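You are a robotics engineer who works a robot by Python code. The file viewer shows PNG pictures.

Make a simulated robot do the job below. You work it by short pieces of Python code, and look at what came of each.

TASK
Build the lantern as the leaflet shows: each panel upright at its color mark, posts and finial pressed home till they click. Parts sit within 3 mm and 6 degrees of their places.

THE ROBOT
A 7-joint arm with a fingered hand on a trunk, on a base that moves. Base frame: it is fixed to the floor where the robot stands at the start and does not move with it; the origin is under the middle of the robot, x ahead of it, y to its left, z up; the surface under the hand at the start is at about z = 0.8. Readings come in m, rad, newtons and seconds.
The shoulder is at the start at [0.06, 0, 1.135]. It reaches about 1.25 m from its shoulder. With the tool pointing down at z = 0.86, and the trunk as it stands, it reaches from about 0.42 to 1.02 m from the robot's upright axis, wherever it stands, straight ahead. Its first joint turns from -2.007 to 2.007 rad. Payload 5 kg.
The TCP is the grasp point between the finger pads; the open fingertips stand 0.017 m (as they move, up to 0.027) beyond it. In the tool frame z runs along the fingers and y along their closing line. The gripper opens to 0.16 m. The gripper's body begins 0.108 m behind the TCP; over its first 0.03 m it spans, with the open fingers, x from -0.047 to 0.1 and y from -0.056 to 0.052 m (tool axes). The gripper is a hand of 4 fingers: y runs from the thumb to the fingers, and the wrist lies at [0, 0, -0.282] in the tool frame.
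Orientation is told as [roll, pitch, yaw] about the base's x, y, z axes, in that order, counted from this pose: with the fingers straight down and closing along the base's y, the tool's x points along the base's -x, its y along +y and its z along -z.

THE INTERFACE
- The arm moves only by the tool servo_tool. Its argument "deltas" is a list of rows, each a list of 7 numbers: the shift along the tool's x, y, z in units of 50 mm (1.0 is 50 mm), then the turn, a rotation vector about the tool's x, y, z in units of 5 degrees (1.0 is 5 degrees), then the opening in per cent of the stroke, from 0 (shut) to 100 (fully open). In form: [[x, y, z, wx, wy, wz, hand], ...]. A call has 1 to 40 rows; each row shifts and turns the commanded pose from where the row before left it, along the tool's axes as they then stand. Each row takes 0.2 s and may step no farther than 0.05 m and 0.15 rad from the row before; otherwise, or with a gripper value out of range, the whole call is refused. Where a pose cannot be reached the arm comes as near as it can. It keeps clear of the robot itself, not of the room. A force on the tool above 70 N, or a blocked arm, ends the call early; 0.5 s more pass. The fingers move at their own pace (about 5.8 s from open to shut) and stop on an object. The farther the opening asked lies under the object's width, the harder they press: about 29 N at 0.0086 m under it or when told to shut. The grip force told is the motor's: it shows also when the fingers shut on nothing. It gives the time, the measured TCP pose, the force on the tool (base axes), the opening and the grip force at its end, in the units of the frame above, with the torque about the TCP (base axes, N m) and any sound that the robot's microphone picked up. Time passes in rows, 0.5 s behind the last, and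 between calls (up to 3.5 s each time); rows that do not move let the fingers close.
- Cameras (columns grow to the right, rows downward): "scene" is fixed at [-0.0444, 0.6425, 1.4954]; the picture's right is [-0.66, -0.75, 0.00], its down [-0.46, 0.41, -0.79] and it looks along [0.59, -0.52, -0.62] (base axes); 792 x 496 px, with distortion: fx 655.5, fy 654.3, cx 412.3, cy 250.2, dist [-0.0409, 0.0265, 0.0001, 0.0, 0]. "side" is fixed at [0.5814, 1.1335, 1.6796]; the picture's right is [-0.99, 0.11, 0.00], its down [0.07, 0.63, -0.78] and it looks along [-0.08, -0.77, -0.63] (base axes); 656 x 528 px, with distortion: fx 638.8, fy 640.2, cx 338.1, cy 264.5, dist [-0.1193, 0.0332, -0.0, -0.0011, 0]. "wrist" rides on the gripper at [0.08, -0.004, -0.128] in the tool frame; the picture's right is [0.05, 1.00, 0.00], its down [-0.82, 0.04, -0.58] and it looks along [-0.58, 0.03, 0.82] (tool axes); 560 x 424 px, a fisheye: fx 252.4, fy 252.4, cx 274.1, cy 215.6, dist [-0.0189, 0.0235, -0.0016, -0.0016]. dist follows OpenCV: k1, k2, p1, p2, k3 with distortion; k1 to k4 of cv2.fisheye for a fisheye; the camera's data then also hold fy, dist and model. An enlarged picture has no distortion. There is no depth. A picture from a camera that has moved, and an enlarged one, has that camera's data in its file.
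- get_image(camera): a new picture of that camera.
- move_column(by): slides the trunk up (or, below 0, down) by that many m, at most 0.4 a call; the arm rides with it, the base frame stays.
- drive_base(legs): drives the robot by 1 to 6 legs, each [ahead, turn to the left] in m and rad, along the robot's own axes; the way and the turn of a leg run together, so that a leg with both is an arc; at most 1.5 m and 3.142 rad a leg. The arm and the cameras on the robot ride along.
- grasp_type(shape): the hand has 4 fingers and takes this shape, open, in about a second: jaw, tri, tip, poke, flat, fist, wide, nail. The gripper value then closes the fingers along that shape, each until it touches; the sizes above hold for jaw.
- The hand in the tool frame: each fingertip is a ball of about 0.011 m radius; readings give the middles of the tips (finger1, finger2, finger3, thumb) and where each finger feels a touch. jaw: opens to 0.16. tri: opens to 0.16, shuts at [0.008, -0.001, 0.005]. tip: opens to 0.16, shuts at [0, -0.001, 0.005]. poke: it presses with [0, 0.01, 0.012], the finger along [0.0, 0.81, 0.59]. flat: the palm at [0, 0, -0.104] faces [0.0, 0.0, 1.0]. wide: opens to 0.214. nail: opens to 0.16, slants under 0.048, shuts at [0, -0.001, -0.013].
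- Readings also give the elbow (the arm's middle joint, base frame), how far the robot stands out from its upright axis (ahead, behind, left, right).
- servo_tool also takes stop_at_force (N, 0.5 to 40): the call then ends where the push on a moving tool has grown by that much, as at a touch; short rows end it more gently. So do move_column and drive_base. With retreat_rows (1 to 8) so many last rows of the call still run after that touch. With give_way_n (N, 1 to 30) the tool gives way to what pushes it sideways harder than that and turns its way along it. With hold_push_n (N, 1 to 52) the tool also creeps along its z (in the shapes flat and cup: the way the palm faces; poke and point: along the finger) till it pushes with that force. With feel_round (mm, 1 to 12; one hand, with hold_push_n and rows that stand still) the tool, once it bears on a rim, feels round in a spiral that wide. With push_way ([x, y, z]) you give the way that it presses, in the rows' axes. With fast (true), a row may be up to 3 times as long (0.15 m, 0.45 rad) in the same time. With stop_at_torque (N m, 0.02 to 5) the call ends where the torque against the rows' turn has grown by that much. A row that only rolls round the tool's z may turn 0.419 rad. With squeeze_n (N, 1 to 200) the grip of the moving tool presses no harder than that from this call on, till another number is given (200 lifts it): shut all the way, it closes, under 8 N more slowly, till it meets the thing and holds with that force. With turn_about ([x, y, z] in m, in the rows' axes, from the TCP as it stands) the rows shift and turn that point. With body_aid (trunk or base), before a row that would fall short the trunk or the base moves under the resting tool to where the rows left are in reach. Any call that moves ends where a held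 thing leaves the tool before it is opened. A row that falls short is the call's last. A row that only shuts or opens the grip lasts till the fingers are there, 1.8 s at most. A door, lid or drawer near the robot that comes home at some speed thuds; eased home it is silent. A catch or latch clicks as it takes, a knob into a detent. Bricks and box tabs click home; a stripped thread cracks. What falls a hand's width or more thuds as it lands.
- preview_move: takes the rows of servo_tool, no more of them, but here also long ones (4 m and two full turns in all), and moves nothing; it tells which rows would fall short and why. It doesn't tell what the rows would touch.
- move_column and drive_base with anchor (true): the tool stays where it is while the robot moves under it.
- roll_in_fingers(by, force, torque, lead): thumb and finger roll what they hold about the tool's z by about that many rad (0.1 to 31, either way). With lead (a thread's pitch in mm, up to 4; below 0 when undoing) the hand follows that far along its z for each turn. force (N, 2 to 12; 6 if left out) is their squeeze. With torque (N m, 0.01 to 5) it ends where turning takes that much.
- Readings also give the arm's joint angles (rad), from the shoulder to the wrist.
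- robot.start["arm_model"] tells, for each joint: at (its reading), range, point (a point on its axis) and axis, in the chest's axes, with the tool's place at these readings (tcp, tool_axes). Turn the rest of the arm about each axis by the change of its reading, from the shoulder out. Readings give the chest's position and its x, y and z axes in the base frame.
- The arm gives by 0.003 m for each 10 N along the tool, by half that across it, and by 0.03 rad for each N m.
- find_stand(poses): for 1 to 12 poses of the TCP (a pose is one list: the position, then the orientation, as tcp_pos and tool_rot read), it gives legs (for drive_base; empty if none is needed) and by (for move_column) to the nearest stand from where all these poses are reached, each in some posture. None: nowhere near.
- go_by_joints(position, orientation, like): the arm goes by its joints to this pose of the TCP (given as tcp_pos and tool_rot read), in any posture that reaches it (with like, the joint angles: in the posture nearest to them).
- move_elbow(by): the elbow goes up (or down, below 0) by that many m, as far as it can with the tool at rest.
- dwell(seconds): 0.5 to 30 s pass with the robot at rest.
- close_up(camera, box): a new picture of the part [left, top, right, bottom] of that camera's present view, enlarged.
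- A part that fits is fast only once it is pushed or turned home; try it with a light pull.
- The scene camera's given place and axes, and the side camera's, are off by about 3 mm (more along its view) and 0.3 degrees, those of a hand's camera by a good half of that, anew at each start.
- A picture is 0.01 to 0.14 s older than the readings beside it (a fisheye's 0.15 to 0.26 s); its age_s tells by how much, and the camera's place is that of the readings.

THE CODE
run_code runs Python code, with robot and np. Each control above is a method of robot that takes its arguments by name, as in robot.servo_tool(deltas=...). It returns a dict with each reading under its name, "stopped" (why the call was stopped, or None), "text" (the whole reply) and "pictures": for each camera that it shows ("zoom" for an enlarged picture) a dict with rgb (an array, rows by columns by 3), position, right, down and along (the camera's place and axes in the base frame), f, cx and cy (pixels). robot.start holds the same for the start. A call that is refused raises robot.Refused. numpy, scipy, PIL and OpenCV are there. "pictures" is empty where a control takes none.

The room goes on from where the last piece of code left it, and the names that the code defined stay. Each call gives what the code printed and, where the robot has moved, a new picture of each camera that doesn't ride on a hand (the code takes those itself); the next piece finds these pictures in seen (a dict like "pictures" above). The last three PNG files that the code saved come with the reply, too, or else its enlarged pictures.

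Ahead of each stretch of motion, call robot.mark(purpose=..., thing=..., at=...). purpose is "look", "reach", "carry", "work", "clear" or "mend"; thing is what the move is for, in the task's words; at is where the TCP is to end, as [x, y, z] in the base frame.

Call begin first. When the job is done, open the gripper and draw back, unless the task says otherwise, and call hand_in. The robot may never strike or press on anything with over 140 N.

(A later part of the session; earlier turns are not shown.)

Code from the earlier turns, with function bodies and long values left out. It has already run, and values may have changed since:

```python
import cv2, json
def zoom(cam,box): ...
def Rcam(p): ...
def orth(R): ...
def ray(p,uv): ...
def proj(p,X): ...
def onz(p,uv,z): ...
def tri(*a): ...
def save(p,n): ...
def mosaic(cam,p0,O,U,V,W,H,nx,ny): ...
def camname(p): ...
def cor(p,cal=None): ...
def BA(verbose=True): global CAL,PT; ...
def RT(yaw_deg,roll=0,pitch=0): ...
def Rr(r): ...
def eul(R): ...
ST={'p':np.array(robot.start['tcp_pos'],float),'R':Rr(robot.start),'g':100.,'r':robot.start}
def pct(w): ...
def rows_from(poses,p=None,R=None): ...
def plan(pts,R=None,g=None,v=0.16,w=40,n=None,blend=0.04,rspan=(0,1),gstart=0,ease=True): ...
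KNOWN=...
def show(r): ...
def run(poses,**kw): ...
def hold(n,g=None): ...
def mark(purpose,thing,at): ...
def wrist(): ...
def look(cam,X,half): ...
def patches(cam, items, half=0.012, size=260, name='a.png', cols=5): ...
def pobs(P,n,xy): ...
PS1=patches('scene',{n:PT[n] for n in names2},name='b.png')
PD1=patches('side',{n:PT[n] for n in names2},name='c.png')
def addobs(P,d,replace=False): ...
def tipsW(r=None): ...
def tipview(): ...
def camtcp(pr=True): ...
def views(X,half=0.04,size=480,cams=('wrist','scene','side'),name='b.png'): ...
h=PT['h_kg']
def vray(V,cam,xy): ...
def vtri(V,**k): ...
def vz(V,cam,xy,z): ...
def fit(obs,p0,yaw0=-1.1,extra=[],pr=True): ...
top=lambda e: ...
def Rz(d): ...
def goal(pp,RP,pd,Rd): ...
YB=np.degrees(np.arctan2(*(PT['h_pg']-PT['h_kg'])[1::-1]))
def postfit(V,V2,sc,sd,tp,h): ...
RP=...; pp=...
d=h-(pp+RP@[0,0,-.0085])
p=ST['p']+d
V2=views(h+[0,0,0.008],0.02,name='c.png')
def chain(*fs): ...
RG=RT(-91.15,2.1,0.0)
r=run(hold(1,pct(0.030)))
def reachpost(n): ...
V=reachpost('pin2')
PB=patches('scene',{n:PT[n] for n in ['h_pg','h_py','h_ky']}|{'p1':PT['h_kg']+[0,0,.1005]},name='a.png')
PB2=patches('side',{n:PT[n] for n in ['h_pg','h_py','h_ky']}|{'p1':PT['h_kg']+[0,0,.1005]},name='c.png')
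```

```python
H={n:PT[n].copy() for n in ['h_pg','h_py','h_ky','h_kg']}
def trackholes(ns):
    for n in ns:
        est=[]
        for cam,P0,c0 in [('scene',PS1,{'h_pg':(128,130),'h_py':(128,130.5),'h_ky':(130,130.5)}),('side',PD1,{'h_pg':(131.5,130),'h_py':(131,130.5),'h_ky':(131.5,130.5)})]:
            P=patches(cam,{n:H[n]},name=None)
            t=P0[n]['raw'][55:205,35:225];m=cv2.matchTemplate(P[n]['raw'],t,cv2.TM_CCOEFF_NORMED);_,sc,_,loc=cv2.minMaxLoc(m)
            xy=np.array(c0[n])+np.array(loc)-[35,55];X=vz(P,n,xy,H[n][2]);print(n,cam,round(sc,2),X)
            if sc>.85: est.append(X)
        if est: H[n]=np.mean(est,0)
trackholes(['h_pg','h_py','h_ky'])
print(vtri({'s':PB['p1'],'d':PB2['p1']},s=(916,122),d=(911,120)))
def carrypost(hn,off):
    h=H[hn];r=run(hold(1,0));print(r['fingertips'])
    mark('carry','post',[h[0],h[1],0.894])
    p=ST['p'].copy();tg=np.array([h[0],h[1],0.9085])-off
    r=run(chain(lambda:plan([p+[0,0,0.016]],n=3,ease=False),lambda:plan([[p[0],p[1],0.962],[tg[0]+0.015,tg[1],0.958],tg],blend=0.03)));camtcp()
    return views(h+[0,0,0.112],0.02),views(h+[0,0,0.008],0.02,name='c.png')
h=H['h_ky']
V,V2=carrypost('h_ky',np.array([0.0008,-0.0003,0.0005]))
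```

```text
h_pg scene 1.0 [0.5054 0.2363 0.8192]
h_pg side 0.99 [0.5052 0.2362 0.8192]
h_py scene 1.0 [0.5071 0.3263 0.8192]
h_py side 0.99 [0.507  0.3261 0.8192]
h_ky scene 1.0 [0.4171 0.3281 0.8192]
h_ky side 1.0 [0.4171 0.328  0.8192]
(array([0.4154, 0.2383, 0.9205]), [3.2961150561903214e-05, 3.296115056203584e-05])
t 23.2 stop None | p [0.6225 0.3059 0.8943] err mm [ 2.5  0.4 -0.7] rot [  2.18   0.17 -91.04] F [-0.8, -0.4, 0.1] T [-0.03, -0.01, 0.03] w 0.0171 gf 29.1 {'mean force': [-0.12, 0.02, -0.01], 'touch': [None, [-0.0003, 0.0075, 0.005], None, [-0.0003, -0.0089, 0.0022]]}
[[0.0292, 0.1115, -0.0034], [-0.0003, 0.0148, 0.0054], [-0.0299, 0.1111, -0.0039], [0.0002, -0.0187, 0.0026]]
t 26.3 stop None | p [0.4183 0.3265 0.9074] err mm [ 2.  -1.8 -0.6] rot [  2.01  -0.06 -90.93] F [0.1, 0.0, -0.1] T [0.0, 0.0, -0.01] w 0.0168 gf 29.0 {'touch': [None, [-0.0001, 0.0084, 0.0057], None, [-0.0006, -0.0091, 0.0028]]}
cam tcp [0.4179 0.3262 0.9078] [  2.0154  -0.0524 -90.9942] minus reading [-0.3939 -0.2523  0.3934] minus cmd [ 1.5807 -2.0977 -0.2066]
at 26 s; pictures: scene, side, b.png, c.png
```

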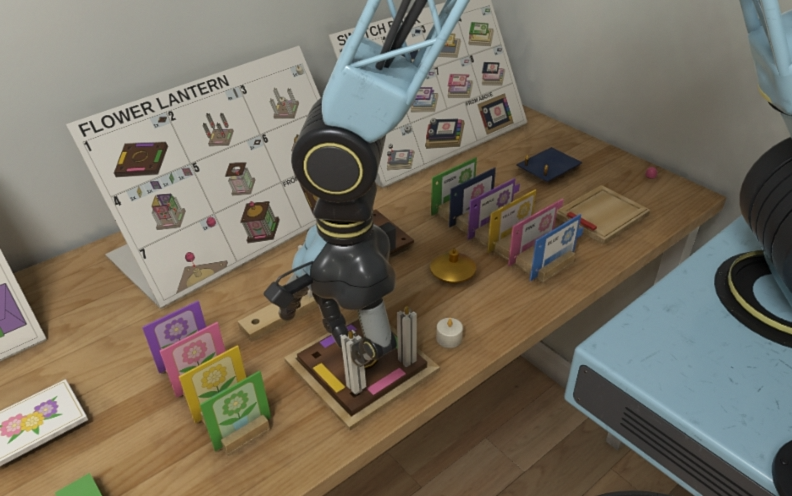

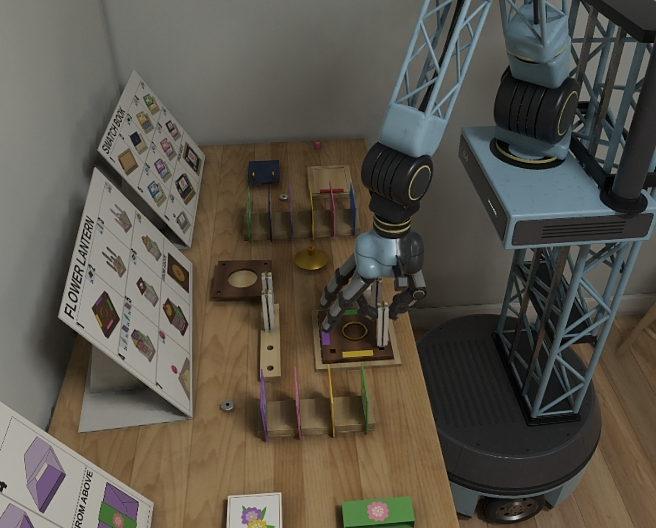

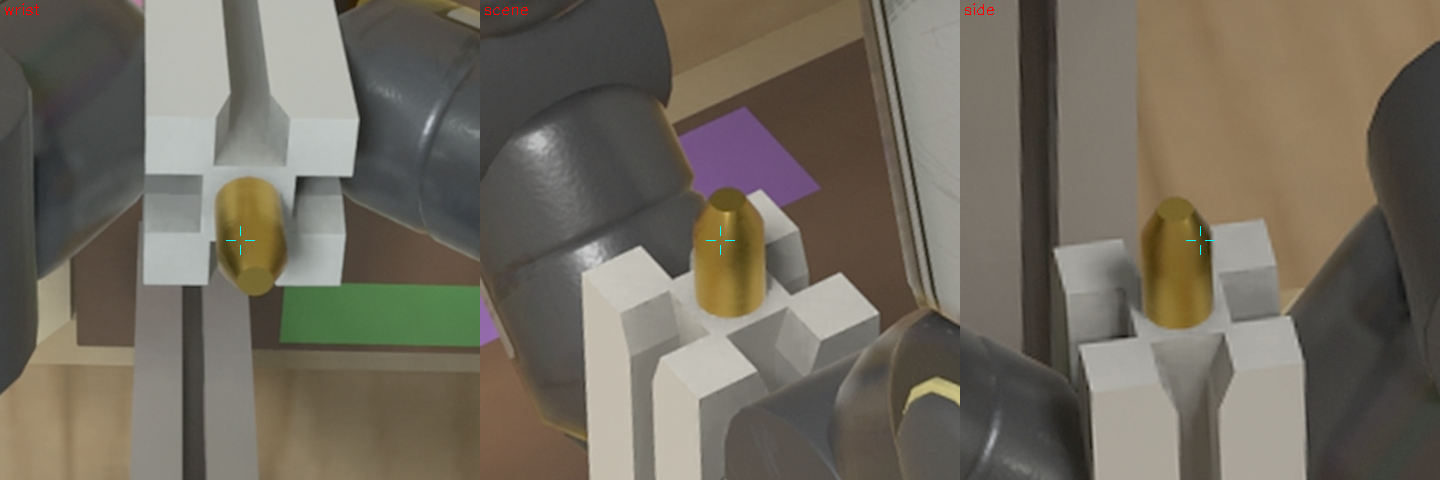

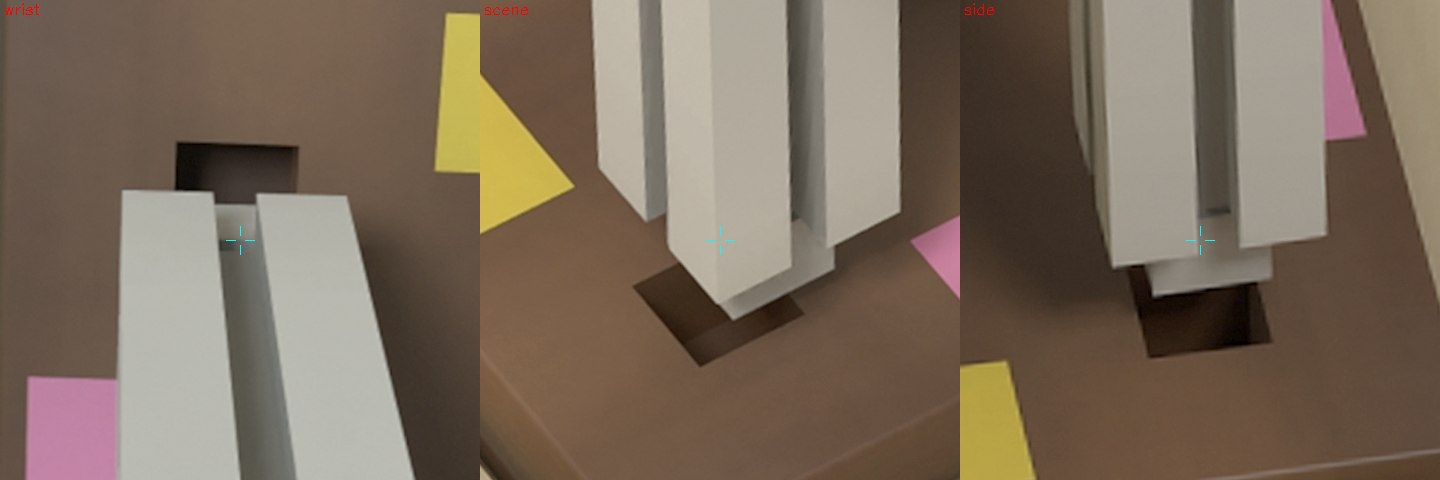

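```python
def postfit(V,V2,sc,sd,tp,h):
    ms=[(9,9,0),(-9,9,0),(-9,-9,0),(5.05,5.05,-8.5),(-5.05,5.05,-8.5),(-5.05,-5.05,-8.5)]
    md=[(9,9,0),(-9,9,0),(5.05,5.05,-8.5),(-5.05,5.05,-8.5)]
    obs=[(V2,'scene',a,m) for a,m in zip(sc,ms) if a]+[(V2,'side',a,m) for a,m in zip(sd,md) if a]+[(V,c,a,(0,0,101)) for c,a in zip(['scene','side'],tp) if a]
    pp,RP=fit(obs,h+[0,0,.01]);print('tenon tip - hole mm',(pp+RP@[0,0,-.0085]-h)*1000);return pp,RP
pp,RP=postfit(V,V2,[(599,166),(718,305),(901,211),None,(734,321),(835,268)],[(1113,268),(1327,235),(1153,297),(1272,277)],[(727,199),(1175,208)],h)
q,Q=goal(pp,RP,h+[0,0,0.0108],Rz(YB));print(q,eul(Q))
r=run(plan([q],Q,n=3));camtcp()
V=views(h+[0,0,0.108],0.02);V2=views(h+[0,0,0.008],0.02,name='c.png')
```

```text
pos [0.4167 0.3254 0.8324] rot deg [-0.4023  1.2683 -0.7759] extra [] res [0.19 0.07 0.11 0.06 0.06 0.1  0.08 0.1  0.05 0.07 0.04]
tenon tip - hole mm [-0.6622 -2.666   4.7227]
[0.4151 0.3305 0.9056] [  3.3656   0.4105 -91.495 ]
t 27.4 stop None | p [0.4151 0.3292 0.9043] err mm [-0.  -1.3 -1.3] rot [  3.44   0.52 -91.39] F [0.3, 0.6, -0.1] T [-0.04, -0.04, 0.01] w 0.0168 gf 28.8 {'touch': [None, [0.0004, 0.0083, 0.0047], None, [0.0004, -0.009, 0.0039]]}
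cam tcp [0.4158 0.3294 0.9046] [  3.4084   0.6826 -91.3952] minus reading [0.6873 0.167  0.3168] minus cmd [ 0.6542 -1.0915 -0.9547]
at 27 s; pictures: scene, side, b.png, c.png
```

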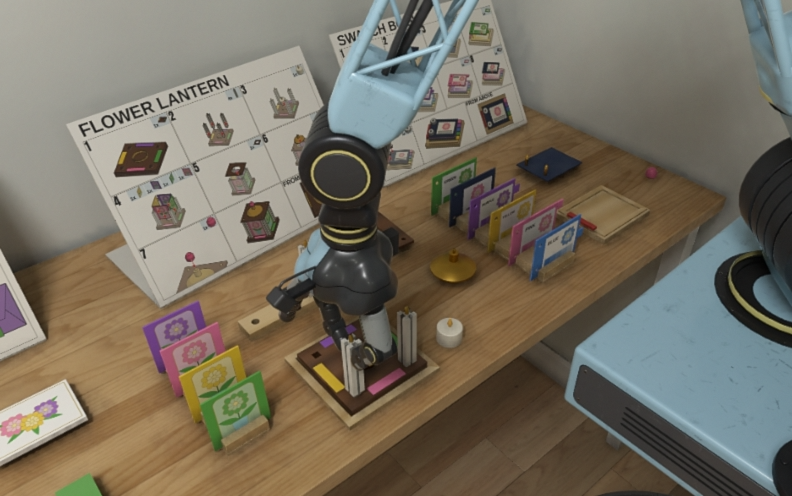

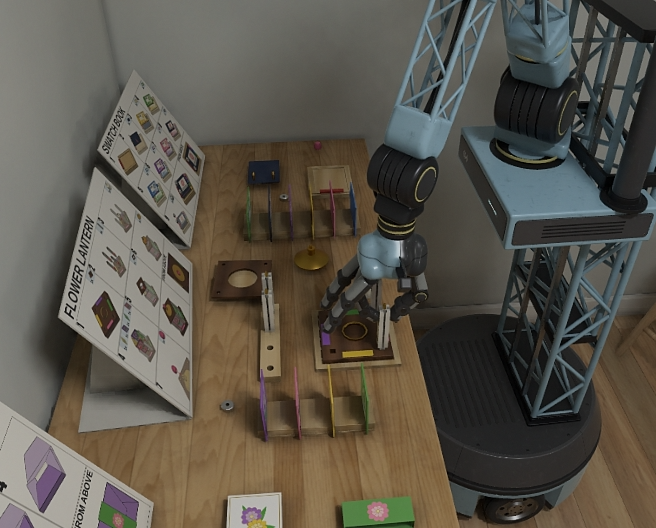

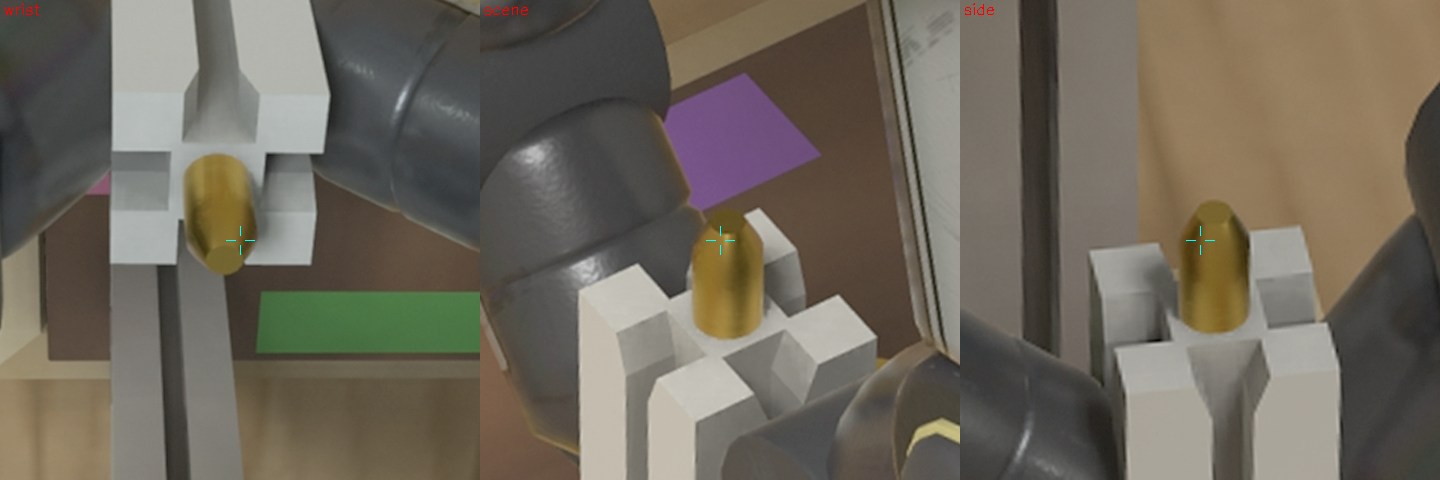

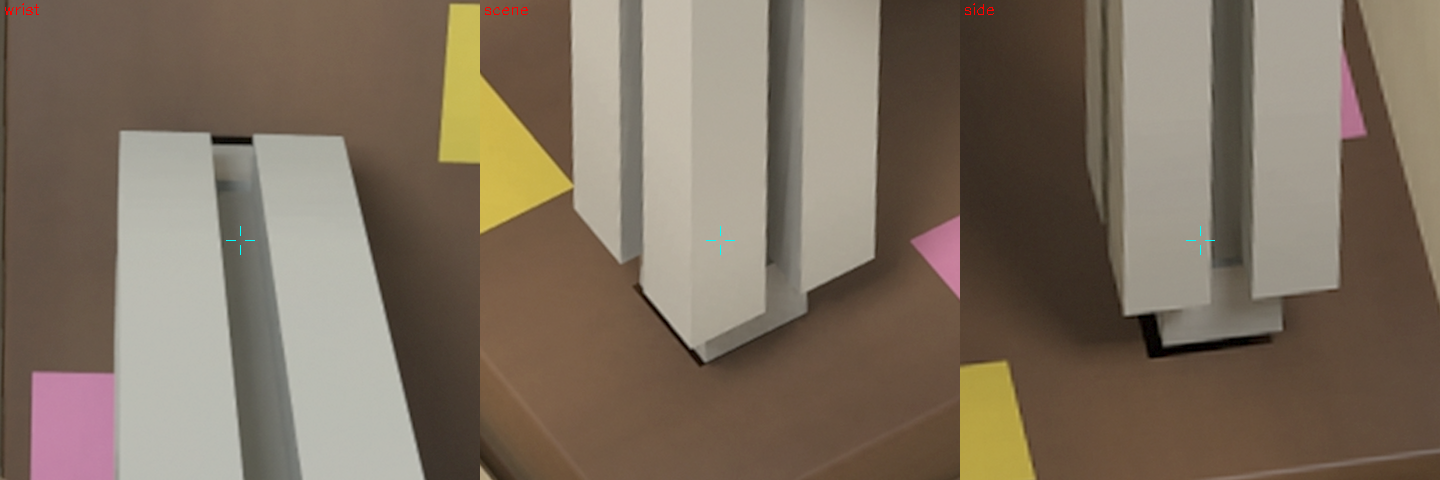

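```python
pp,RP=postfit(V,V2,[(574,206),(692,350),(875,257),None,(707,363),(808,312)],[(1125,317),(1339,287),(1165,348),(1283,330)],[(726,220),(1213,213)],h)
def presspost(pp,RP,h):
    d=h-(pp+RP@[0,0,-.0085]);d[2]=0;gap=pp[2]-h[2]
    p=ST['p']+d;mark('work','post',p-[0,0,gap])
    zs=[0.0003]+list(np.linspace(0.0015,gap+0.002,6))
    r=run([(p+[0,0,-z],ST['R'],0) for z in zs],stop_at_force=14)
    if r['stopped']: ST['p'][:2]=p[:2]
    camtcp()
    if 'snap' in str(r.get('heard')):
        r=run(plan([p-[0,0,gap-0.0012]],n=2,ease=False));camtcp()
    return views(h+[0,0,0.008],0.02,name='c.png')
V2=presspost(pp,RP,h)
```

```text
pos [0.4162 0.3283 0.8292] rot deg [ 0.1253 -0.0026 -0.9344] extra [] res [0.29 0.08 0.1  0.08 0.08 0.15 0.05 0.21 0.03 0.16 0.12]
tenon tip - hole mm [-0.9687  0.3009  1.4911]
t 29.2 stop None | p [0.4171 0.3295 0.8946] err mm [ 1.  -0.7  1. ] rot [  3.32   0.52 -91.5 ] F [0.3, -1.0, 3.6] T [-0.01, -0.01, 0.0] w 0.0168 gf 29.5 {'touch': [None, [0.0001, 0.0085, 0.0043], None, [0.0002, -0.0097, 0.0032]], 'heard': 'snap'}
cam tcp [0.4164 0.3287 0.895 ] [  3.4219   0.5564 -91.4207] minus reading [-0.7248 -0.821   0.3933] minus cmd [ 0.2733 -1.4786  1.4129]
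t 30.0 stop None | p [0.4159 0.3294 0.8947] err mm [-0.2 -0.8 -2.1] rot [  3.44   0.4  -91.39] F [0.2, -0.7, -2.1] T [0.02, -0.03, 0.01] w 0.0167 gf 28.9 {'touch': [None, [-0.0005, 0.0089, 0.0053], None, [-0.0005, -0.009, 0.0031]]}
cam tcp [0.4165 0.3293 0.8965] [  3.4736   0.5534 -91.3633] minus reading [ 0.5697 -0.1209  1.8081] minus cmd [ 0.3678 -0.8785 -0.2723]
at 30 s; pictures: scene, side, c.png
```

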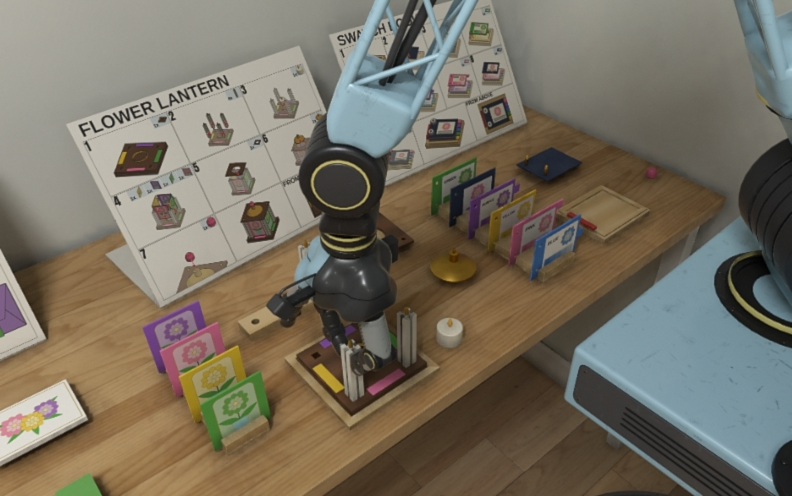

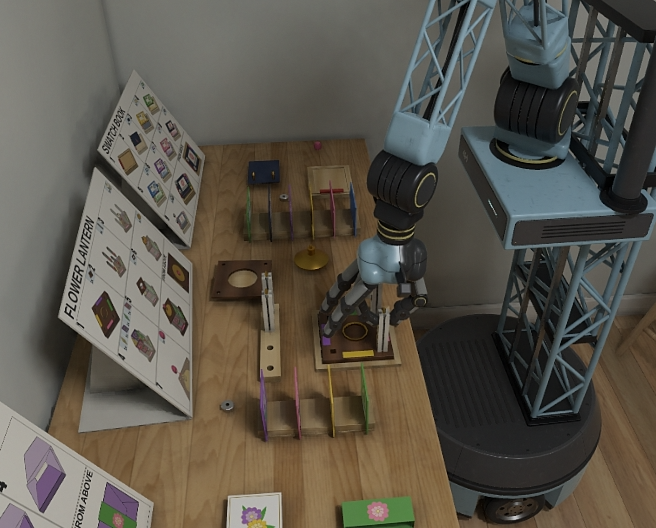

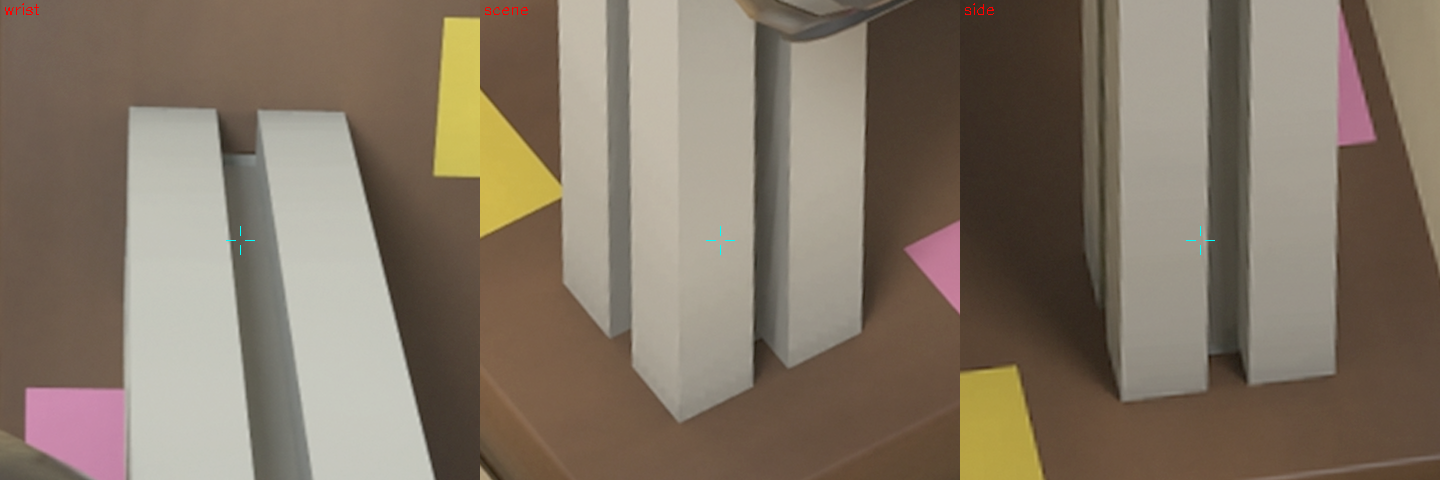

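```python
RG=RT(-91.2,2.7,0.0)
mark('clear','post',ST['p']+[0,0,0.05])
r=run(hold(1,pct(0.028)))
V=reachpost('pin3')
trackholes(['h_pg','h_py'])
```

```text
t 31.6 stop None | p [0.4159 0.3297 0.8948] err mm [-0.2 -0.5 -2. ] rot [  3.44   0.4  -91.39] F [0.5, -0.6, 0.5] T [0.02, 0.0, -0.02] w 0.0284 gf 0.0 {'mean force': [0.07, -0.03, -0.59]}
t 34.5 stop None | p [0.6186 0.2556 0.8938] err mm [-0.3  0.1 -1.2] rot [  2.69   0.17 -91.33] F [0.7, 0.3, -0.2] T [-0.01, -0.02, 0.02] w 0.0288 gf 0.1 {}
cam tcp [0.6178 0.2554 0.8943] [  2.7596   0.3462 -91.3113] minus reading [-0.7599 -0.2384  0.4583] minus cmd [-1.0943 -0.1166 -0.7417]
[[0.0306, 0.1249, -0.0155], [0.0, 0.0237, 0.0053], [-0.03, 0.1254, -0.0155], [0.0006, -0.0259, 0.004]]
h_pg scene 0.99 [0.5048 0.2379 0.8192]
h_pg side 1.0 [0.5047 0.2377 0.8192]
h_py scene 1.0 [0.5066 0.3279 0.8192]
h_py side 0.99 [0.5065 0.3278 0.8192]
at 35 s; pictures: scene, side, b.png
```

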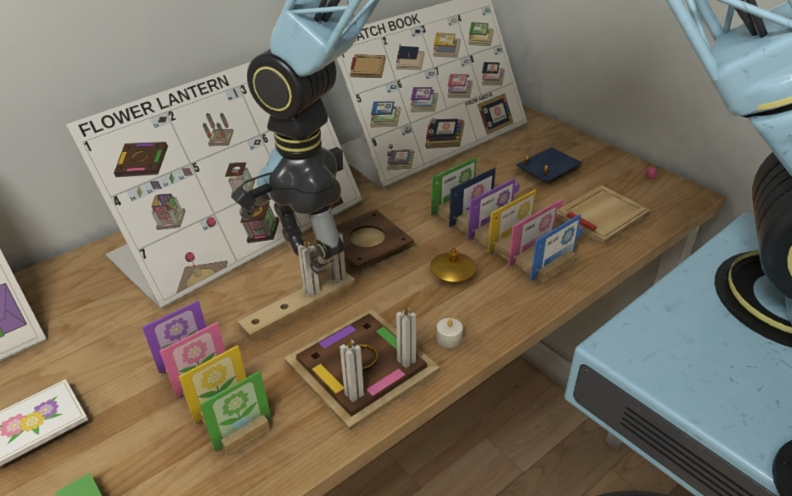

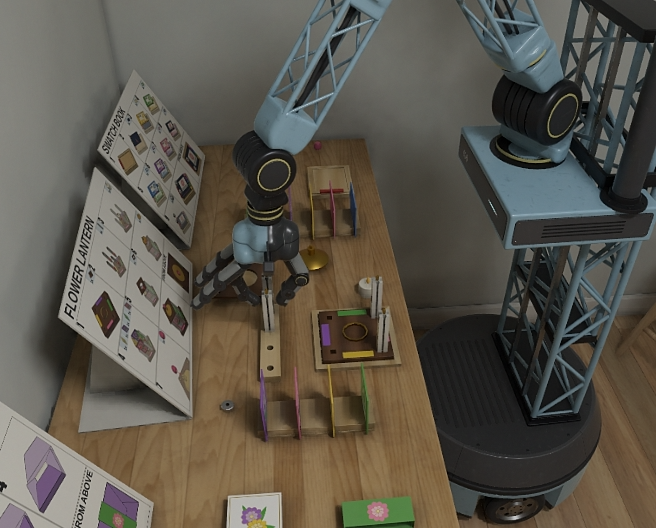

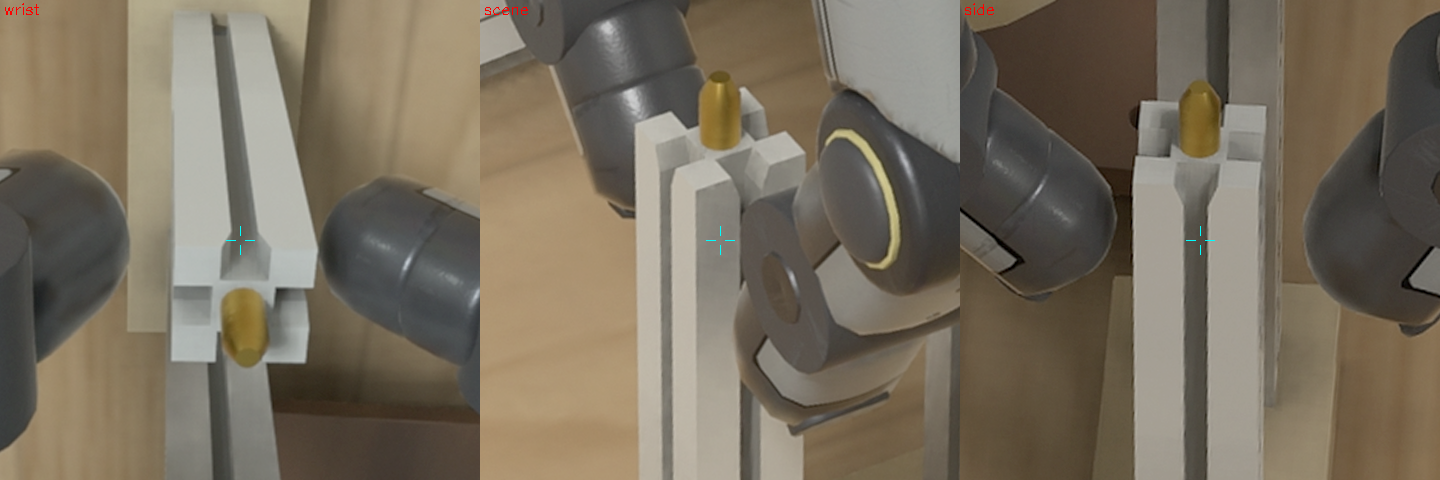

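```python
def carrypost(hn,off,shift=(0,0,0)):
    h=H[hn];q=ST['p']+shift
    r=run([(q,ST['R'],ST['g']),(q,ST['R'],0)]);print(r['fingertips']);camtcp()
    mark('carry','post',[h[0],h[1],0.894])
    p=ST['p'].copy();tg=np.array([h[0],h[1],0.9085])-off
    r=run(chain(lambda:plan([p+[0,0,0.016]],n=3,ease=False),lambda:plan([[p[0],p[1],0.955],[tg[0]+0.008,tg[1],0.952],tg],blend=0.03,v=0.13)));camtcp()
    return views(h+[0,0,0.112],0.02),views(h+[0,0,0.008],0.02,name='c.png')
h=H['h_py']
V,V2=carrypost('h_py',np.array([-0.0007,-0.0012,-0.0002]),[0.0022,0,0])
```

```text
t 36.3 stop None | p [0.6218 0.255  0.8932] err mm [ 0.7 -0.5 -1.8] rot [  2.69   0.17 -91.33] F [1.0, 0.4, -0.8] T [0.0, 0.02, 0.02] w 0.0158 gf 28.9 {'touch': [None, [-0.0005, 0.0089, 0.0044], None, [-0.0004, -0.0093, 0.003]]}
[[0.0298, 0.1114, -0.0053], [-0.0001, 0.0156, 0.0051], [-0.0305, 0.1123, -0.0045], [0.0001, -0.0181, 0.0036]]
cam tcp [0.6208 0.2567 0.8931] [  2.8151   0.3871 -91.273 ] minus reading [-0.9808  1.6559 -0.0885] minus cmd [-0.3152  1.1777 -1.8885]
t 39.2 stop None | p [0.5065 0.3296 0.909 ] err mm [-0.7  0.6  0.3] rot [  2.52  -0.06 -90.93] F [-0.2, 0.7, 0.3] T [0.0, 0.0, 0.02] w 0.0158 gf 29.0 {'touch': [None, [0.0003, 0.0085, 0.0053], None, [-0.0001, -0.0091, 0.0025]]}
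cam tcp [0.5071 0.3284 0.9093] [  2.6694  -0.1206 -90.8775] minus reading [ 0.6266 -1.212   0.2947] minus cmd [-0.1014 -0.6326  0.5947]
at 39 s; pictures: scene, side, b.png, c.png
```

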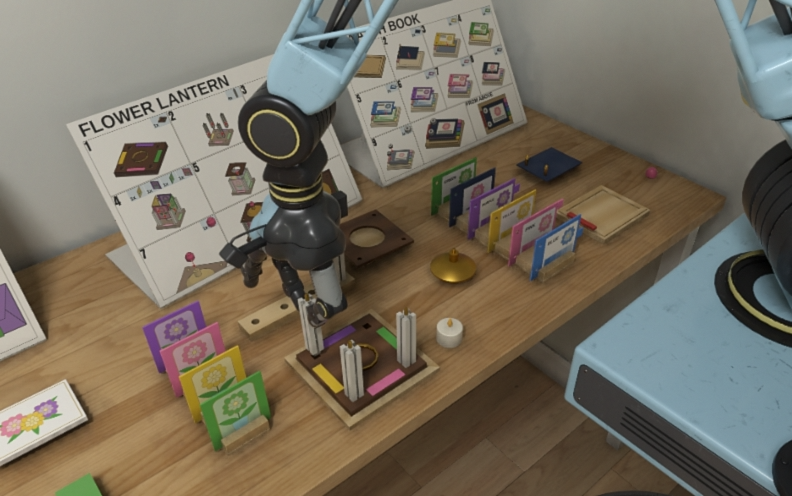

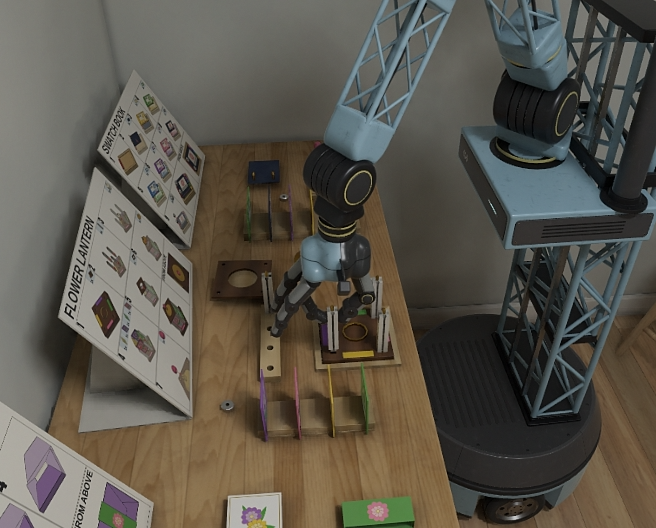

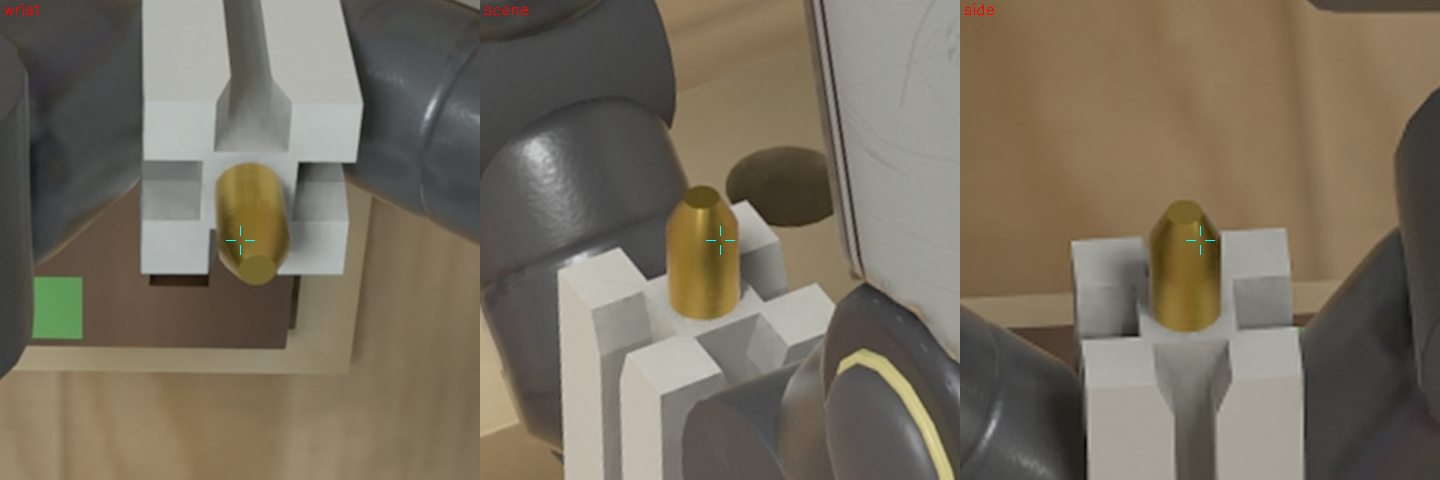

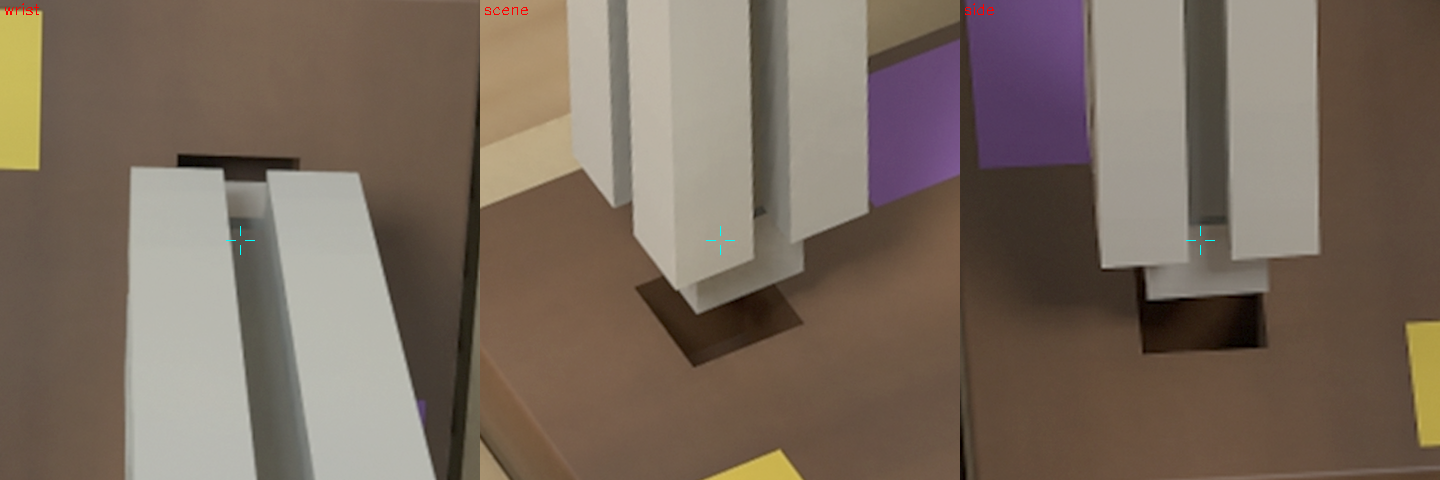

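```python
pp,RP=postfit(V,V2,[(574,155),(677,290),(868,212),None,(698,314),(804,270)],[(1101,269),(1320,254),(1147,300),(1269,292)],[(701,197),(1184,212)],h)
if np.linalg.norm((pp+RP@[0,0,-.0085]-h)[:2])<0.0012: V2=presspost(pp,RP,h)
```

```text
pos [0.5064 0.3279 0.8343] rot deg [-0.4957  0.9119 -0.8339] extra [] res [0.1  0.03 0.02 0.01 0.05 0.08 0.06 0.07 0.01 0.06 0.09]
tenon tip - hole mm [-0.3016  0.001   6.5472]
t 41.0 stop None | p [0.5082 0.3293 0.8932] err mm [0.7 0.3 1.5] rot [  2.52  -0.06 -90.99] F [-2.2, -0.3, 5.8] T [0.01, 0.03, 0.03] w 0.0161 gf 28.9 {'touch': [None, [0.0005, 0.009, 0.0052], None, [0.0, -0.0086, 0.0027]], 'heard': 'snap'}
cam tcp [0.5076 0.3289 0.8927] [  2.6275  -0.0654 -90.9206] minus reading [-0.6255 -0.394  -0.4902] minus cmd [ 0.0449 -0.1136  1.0556]
t 41.5 stop None | p [0.5083 0.3291 0.8936] err mm [ 0.8  0.1 -1.3] rot [  2.52  -0.06 -90.99] F [-0.6, -0.3, -2.0] T [0.0, -0.06, 0.0] w 0.0159 gf 28.6 {'touch': [None, [0.0003, 0.0091, 0.0053], None, [0.0, -0.0094, 0.0025]]}
cam tcp [0.5077 0.3287 0.8932] [  2.6383  -0.071  -90.9363] minus reading [-0.6237 -0.4091 -0.3805] minus cmd [ 0.1466 -0.3288 -1.6347]
at 42 s; pictures: scene, side, c.png
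```

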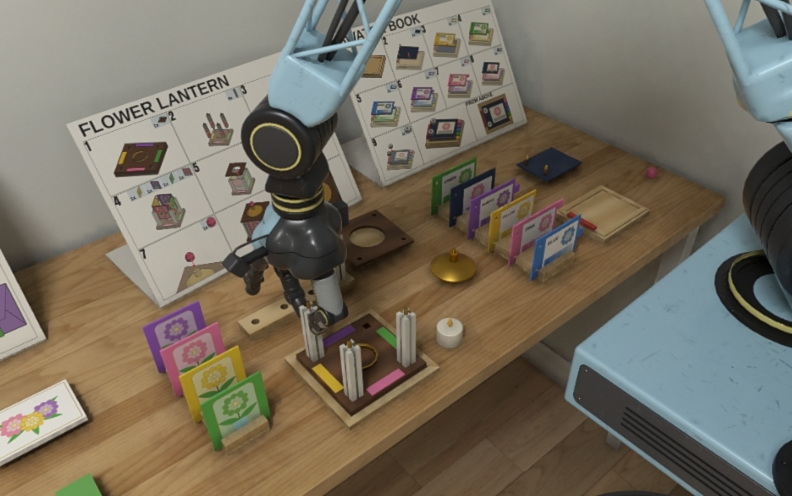

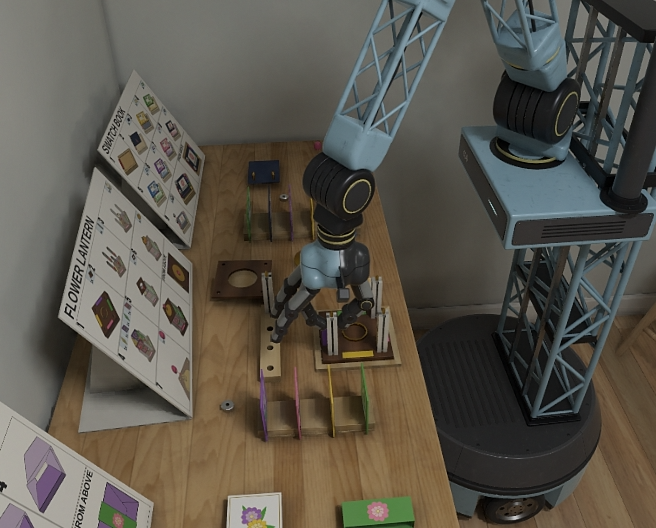

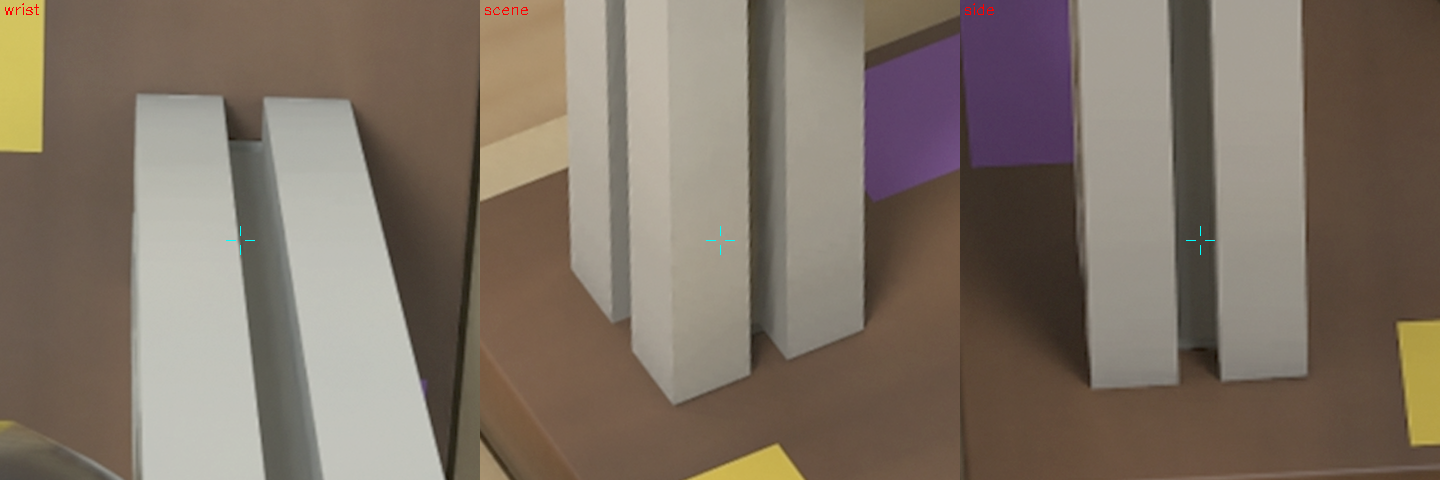

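```python
RG=RT(-91.3,3.1,0.0)
mark('clear','post',ST['p']+[0,0,0.05])
r=run(hold(1,pct(0.028)))
def reachpost(n):
    t=np.r_[PT[n][:2]+[0.0002,0.0],0.895];p=ST['p']
    mark('reach','post',t)
    r=run(plan([[p[0],p[1],0.968],[t[0],t[1],0.968],t],RG,blend=0.03));camtcp();print(r['fingertips'])
    return views(np.r_[PT[n][:2],0.89],0.035)
V=reachpost('pin4')
trackholes(['h_pg'])
```

```text
t 43.1 stop None | p [0.508  0.3287 0.8934] err mm [ 0.5 -0.3 -1.5] rot [  2.52  -0.06 -90.99] F [-0.2, 0.1, -0.1] T [-0.03, 0.0, 0.0] w 0.0272 gf 0.0 {'mean force': [-0.45, 0.16, -0.15]}
t 45.8 stop None | p [0.6198 0.2044 0.8953] err mm [-0.  -0.8  0.3] rot [  2.86  -0.11 -91.39] F [-0.6, 0.4, 0.4] T [-0.01, -0.04, -0.06] w 0.0269 gf 0.1 {}
cam tcp [0.6198 0.2037 0.8972] [  2.9041  -0.113  -91.2959] minus reading [-0.0393 -0.6682  1.9258] minus cmd [-0.0795 -1.4404  2.2258]
[[0.0298, 0.1235, -0.0148], [-0.0002, 0.0231, 0.0061], [-0.0297, 0.1241, -0.0148], [-0.0003, -0.0264, 0.0041]]
h_pg scene 1.0 [0.5063 0.2377 0.8192]
h_pg side 0.4 [0.5009 0.2314 0.8192]
at 46 s; pictures: scene, side, b.png
```

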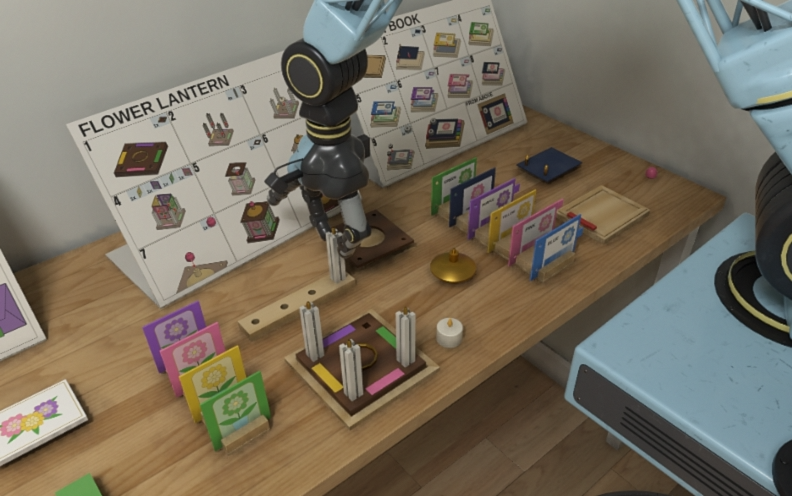

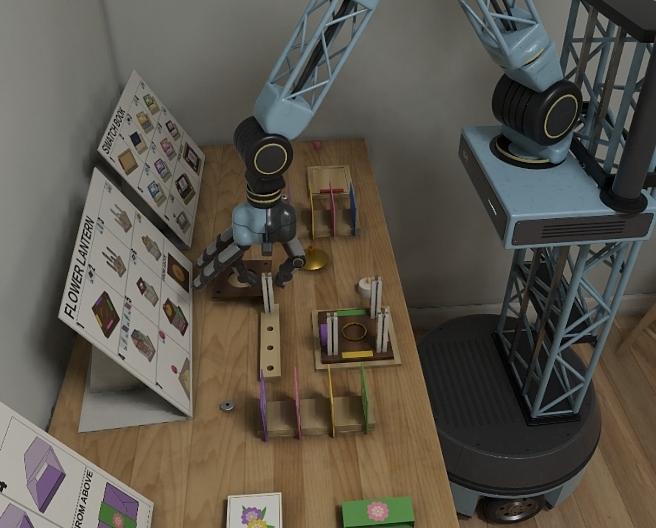

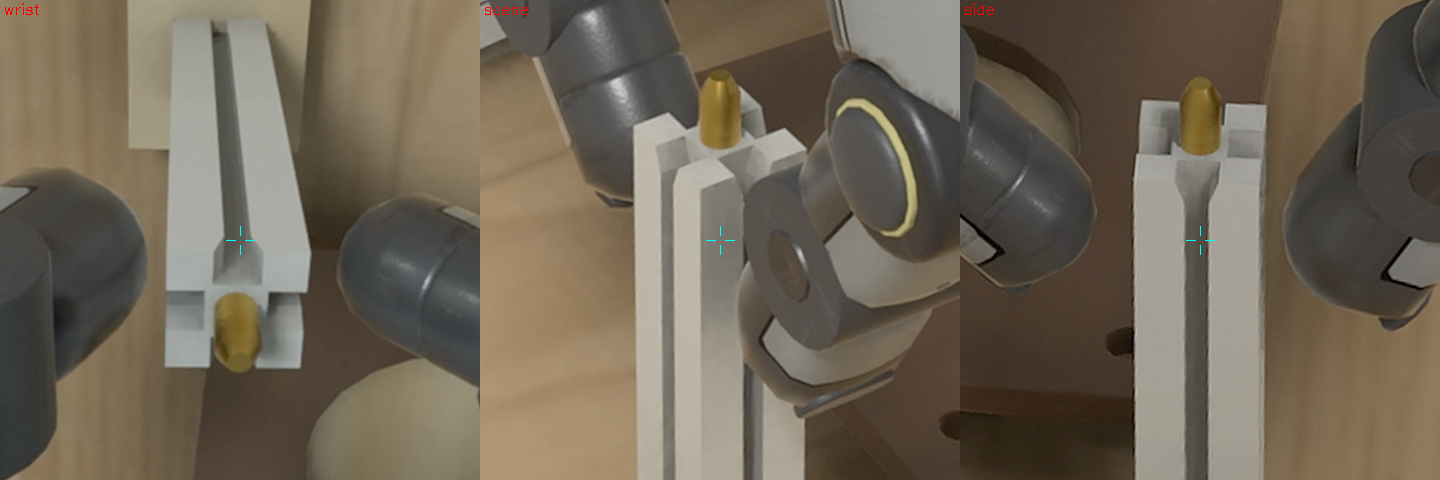

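```python
h=H['h_pg']
V,V2=carrypost('h_pg',np.array([-0.0002,-0.0011,0.0012]),[-0.0007,0.0014,-0.002])
```

```text
t 47.5 stop None | p [0.6202 0.2045 0.8928] err mm [ 1.1 -2.1 -0.2] rot [  2.92  -0.17 -91.39] F [0.1, 0.0, -1.1] T [0.0, -0.01, 0.01] w 0.0141 gf 29.1 {'touch': [None, [0.0001, 0.0085, 0.005], None, [0.0006, -0.0093, 0.0038]]}
[[0.0303, 0.1095, -0.0033], [0.0008, 0.0163, 0.0056], [-0.0303, 0.1094, -0.0028], [-0.0007, -0.0183, 0.0032]]
cam tcp [0.6217 0.2049 0.8939] [  3.1711  -0.0724 -91.3236] minus reading [1.5186 0.4042 1.119 ] minus cmd [ 2.5784 -1.6679  0.919 ]
t 50.3 stop None | p [0.5077 0.2386 0.9085] err mm [ 1.2 -0.2  1.2] rot [  2.92  -0.17 -91.39] F [0.1, 1.0, 0.0] T [0.03, 0.03, 0.0] w 0.0141 gf 29.3 {'touch': [None, [-0.0001, 0.0098, 0.0049], None, [-0.0001, -0.0089, 0.0033]]}
cam tcp [0.5078 0.2384 0.9086] [  3.0994  -0.1431 -91.2482] minus reading [ 0.0616 -0.2374  0.1046] minus cmd [ 1.3    -0.451   1.3046]
at 50 s; pictures: scene, side, b.png, c.png
```

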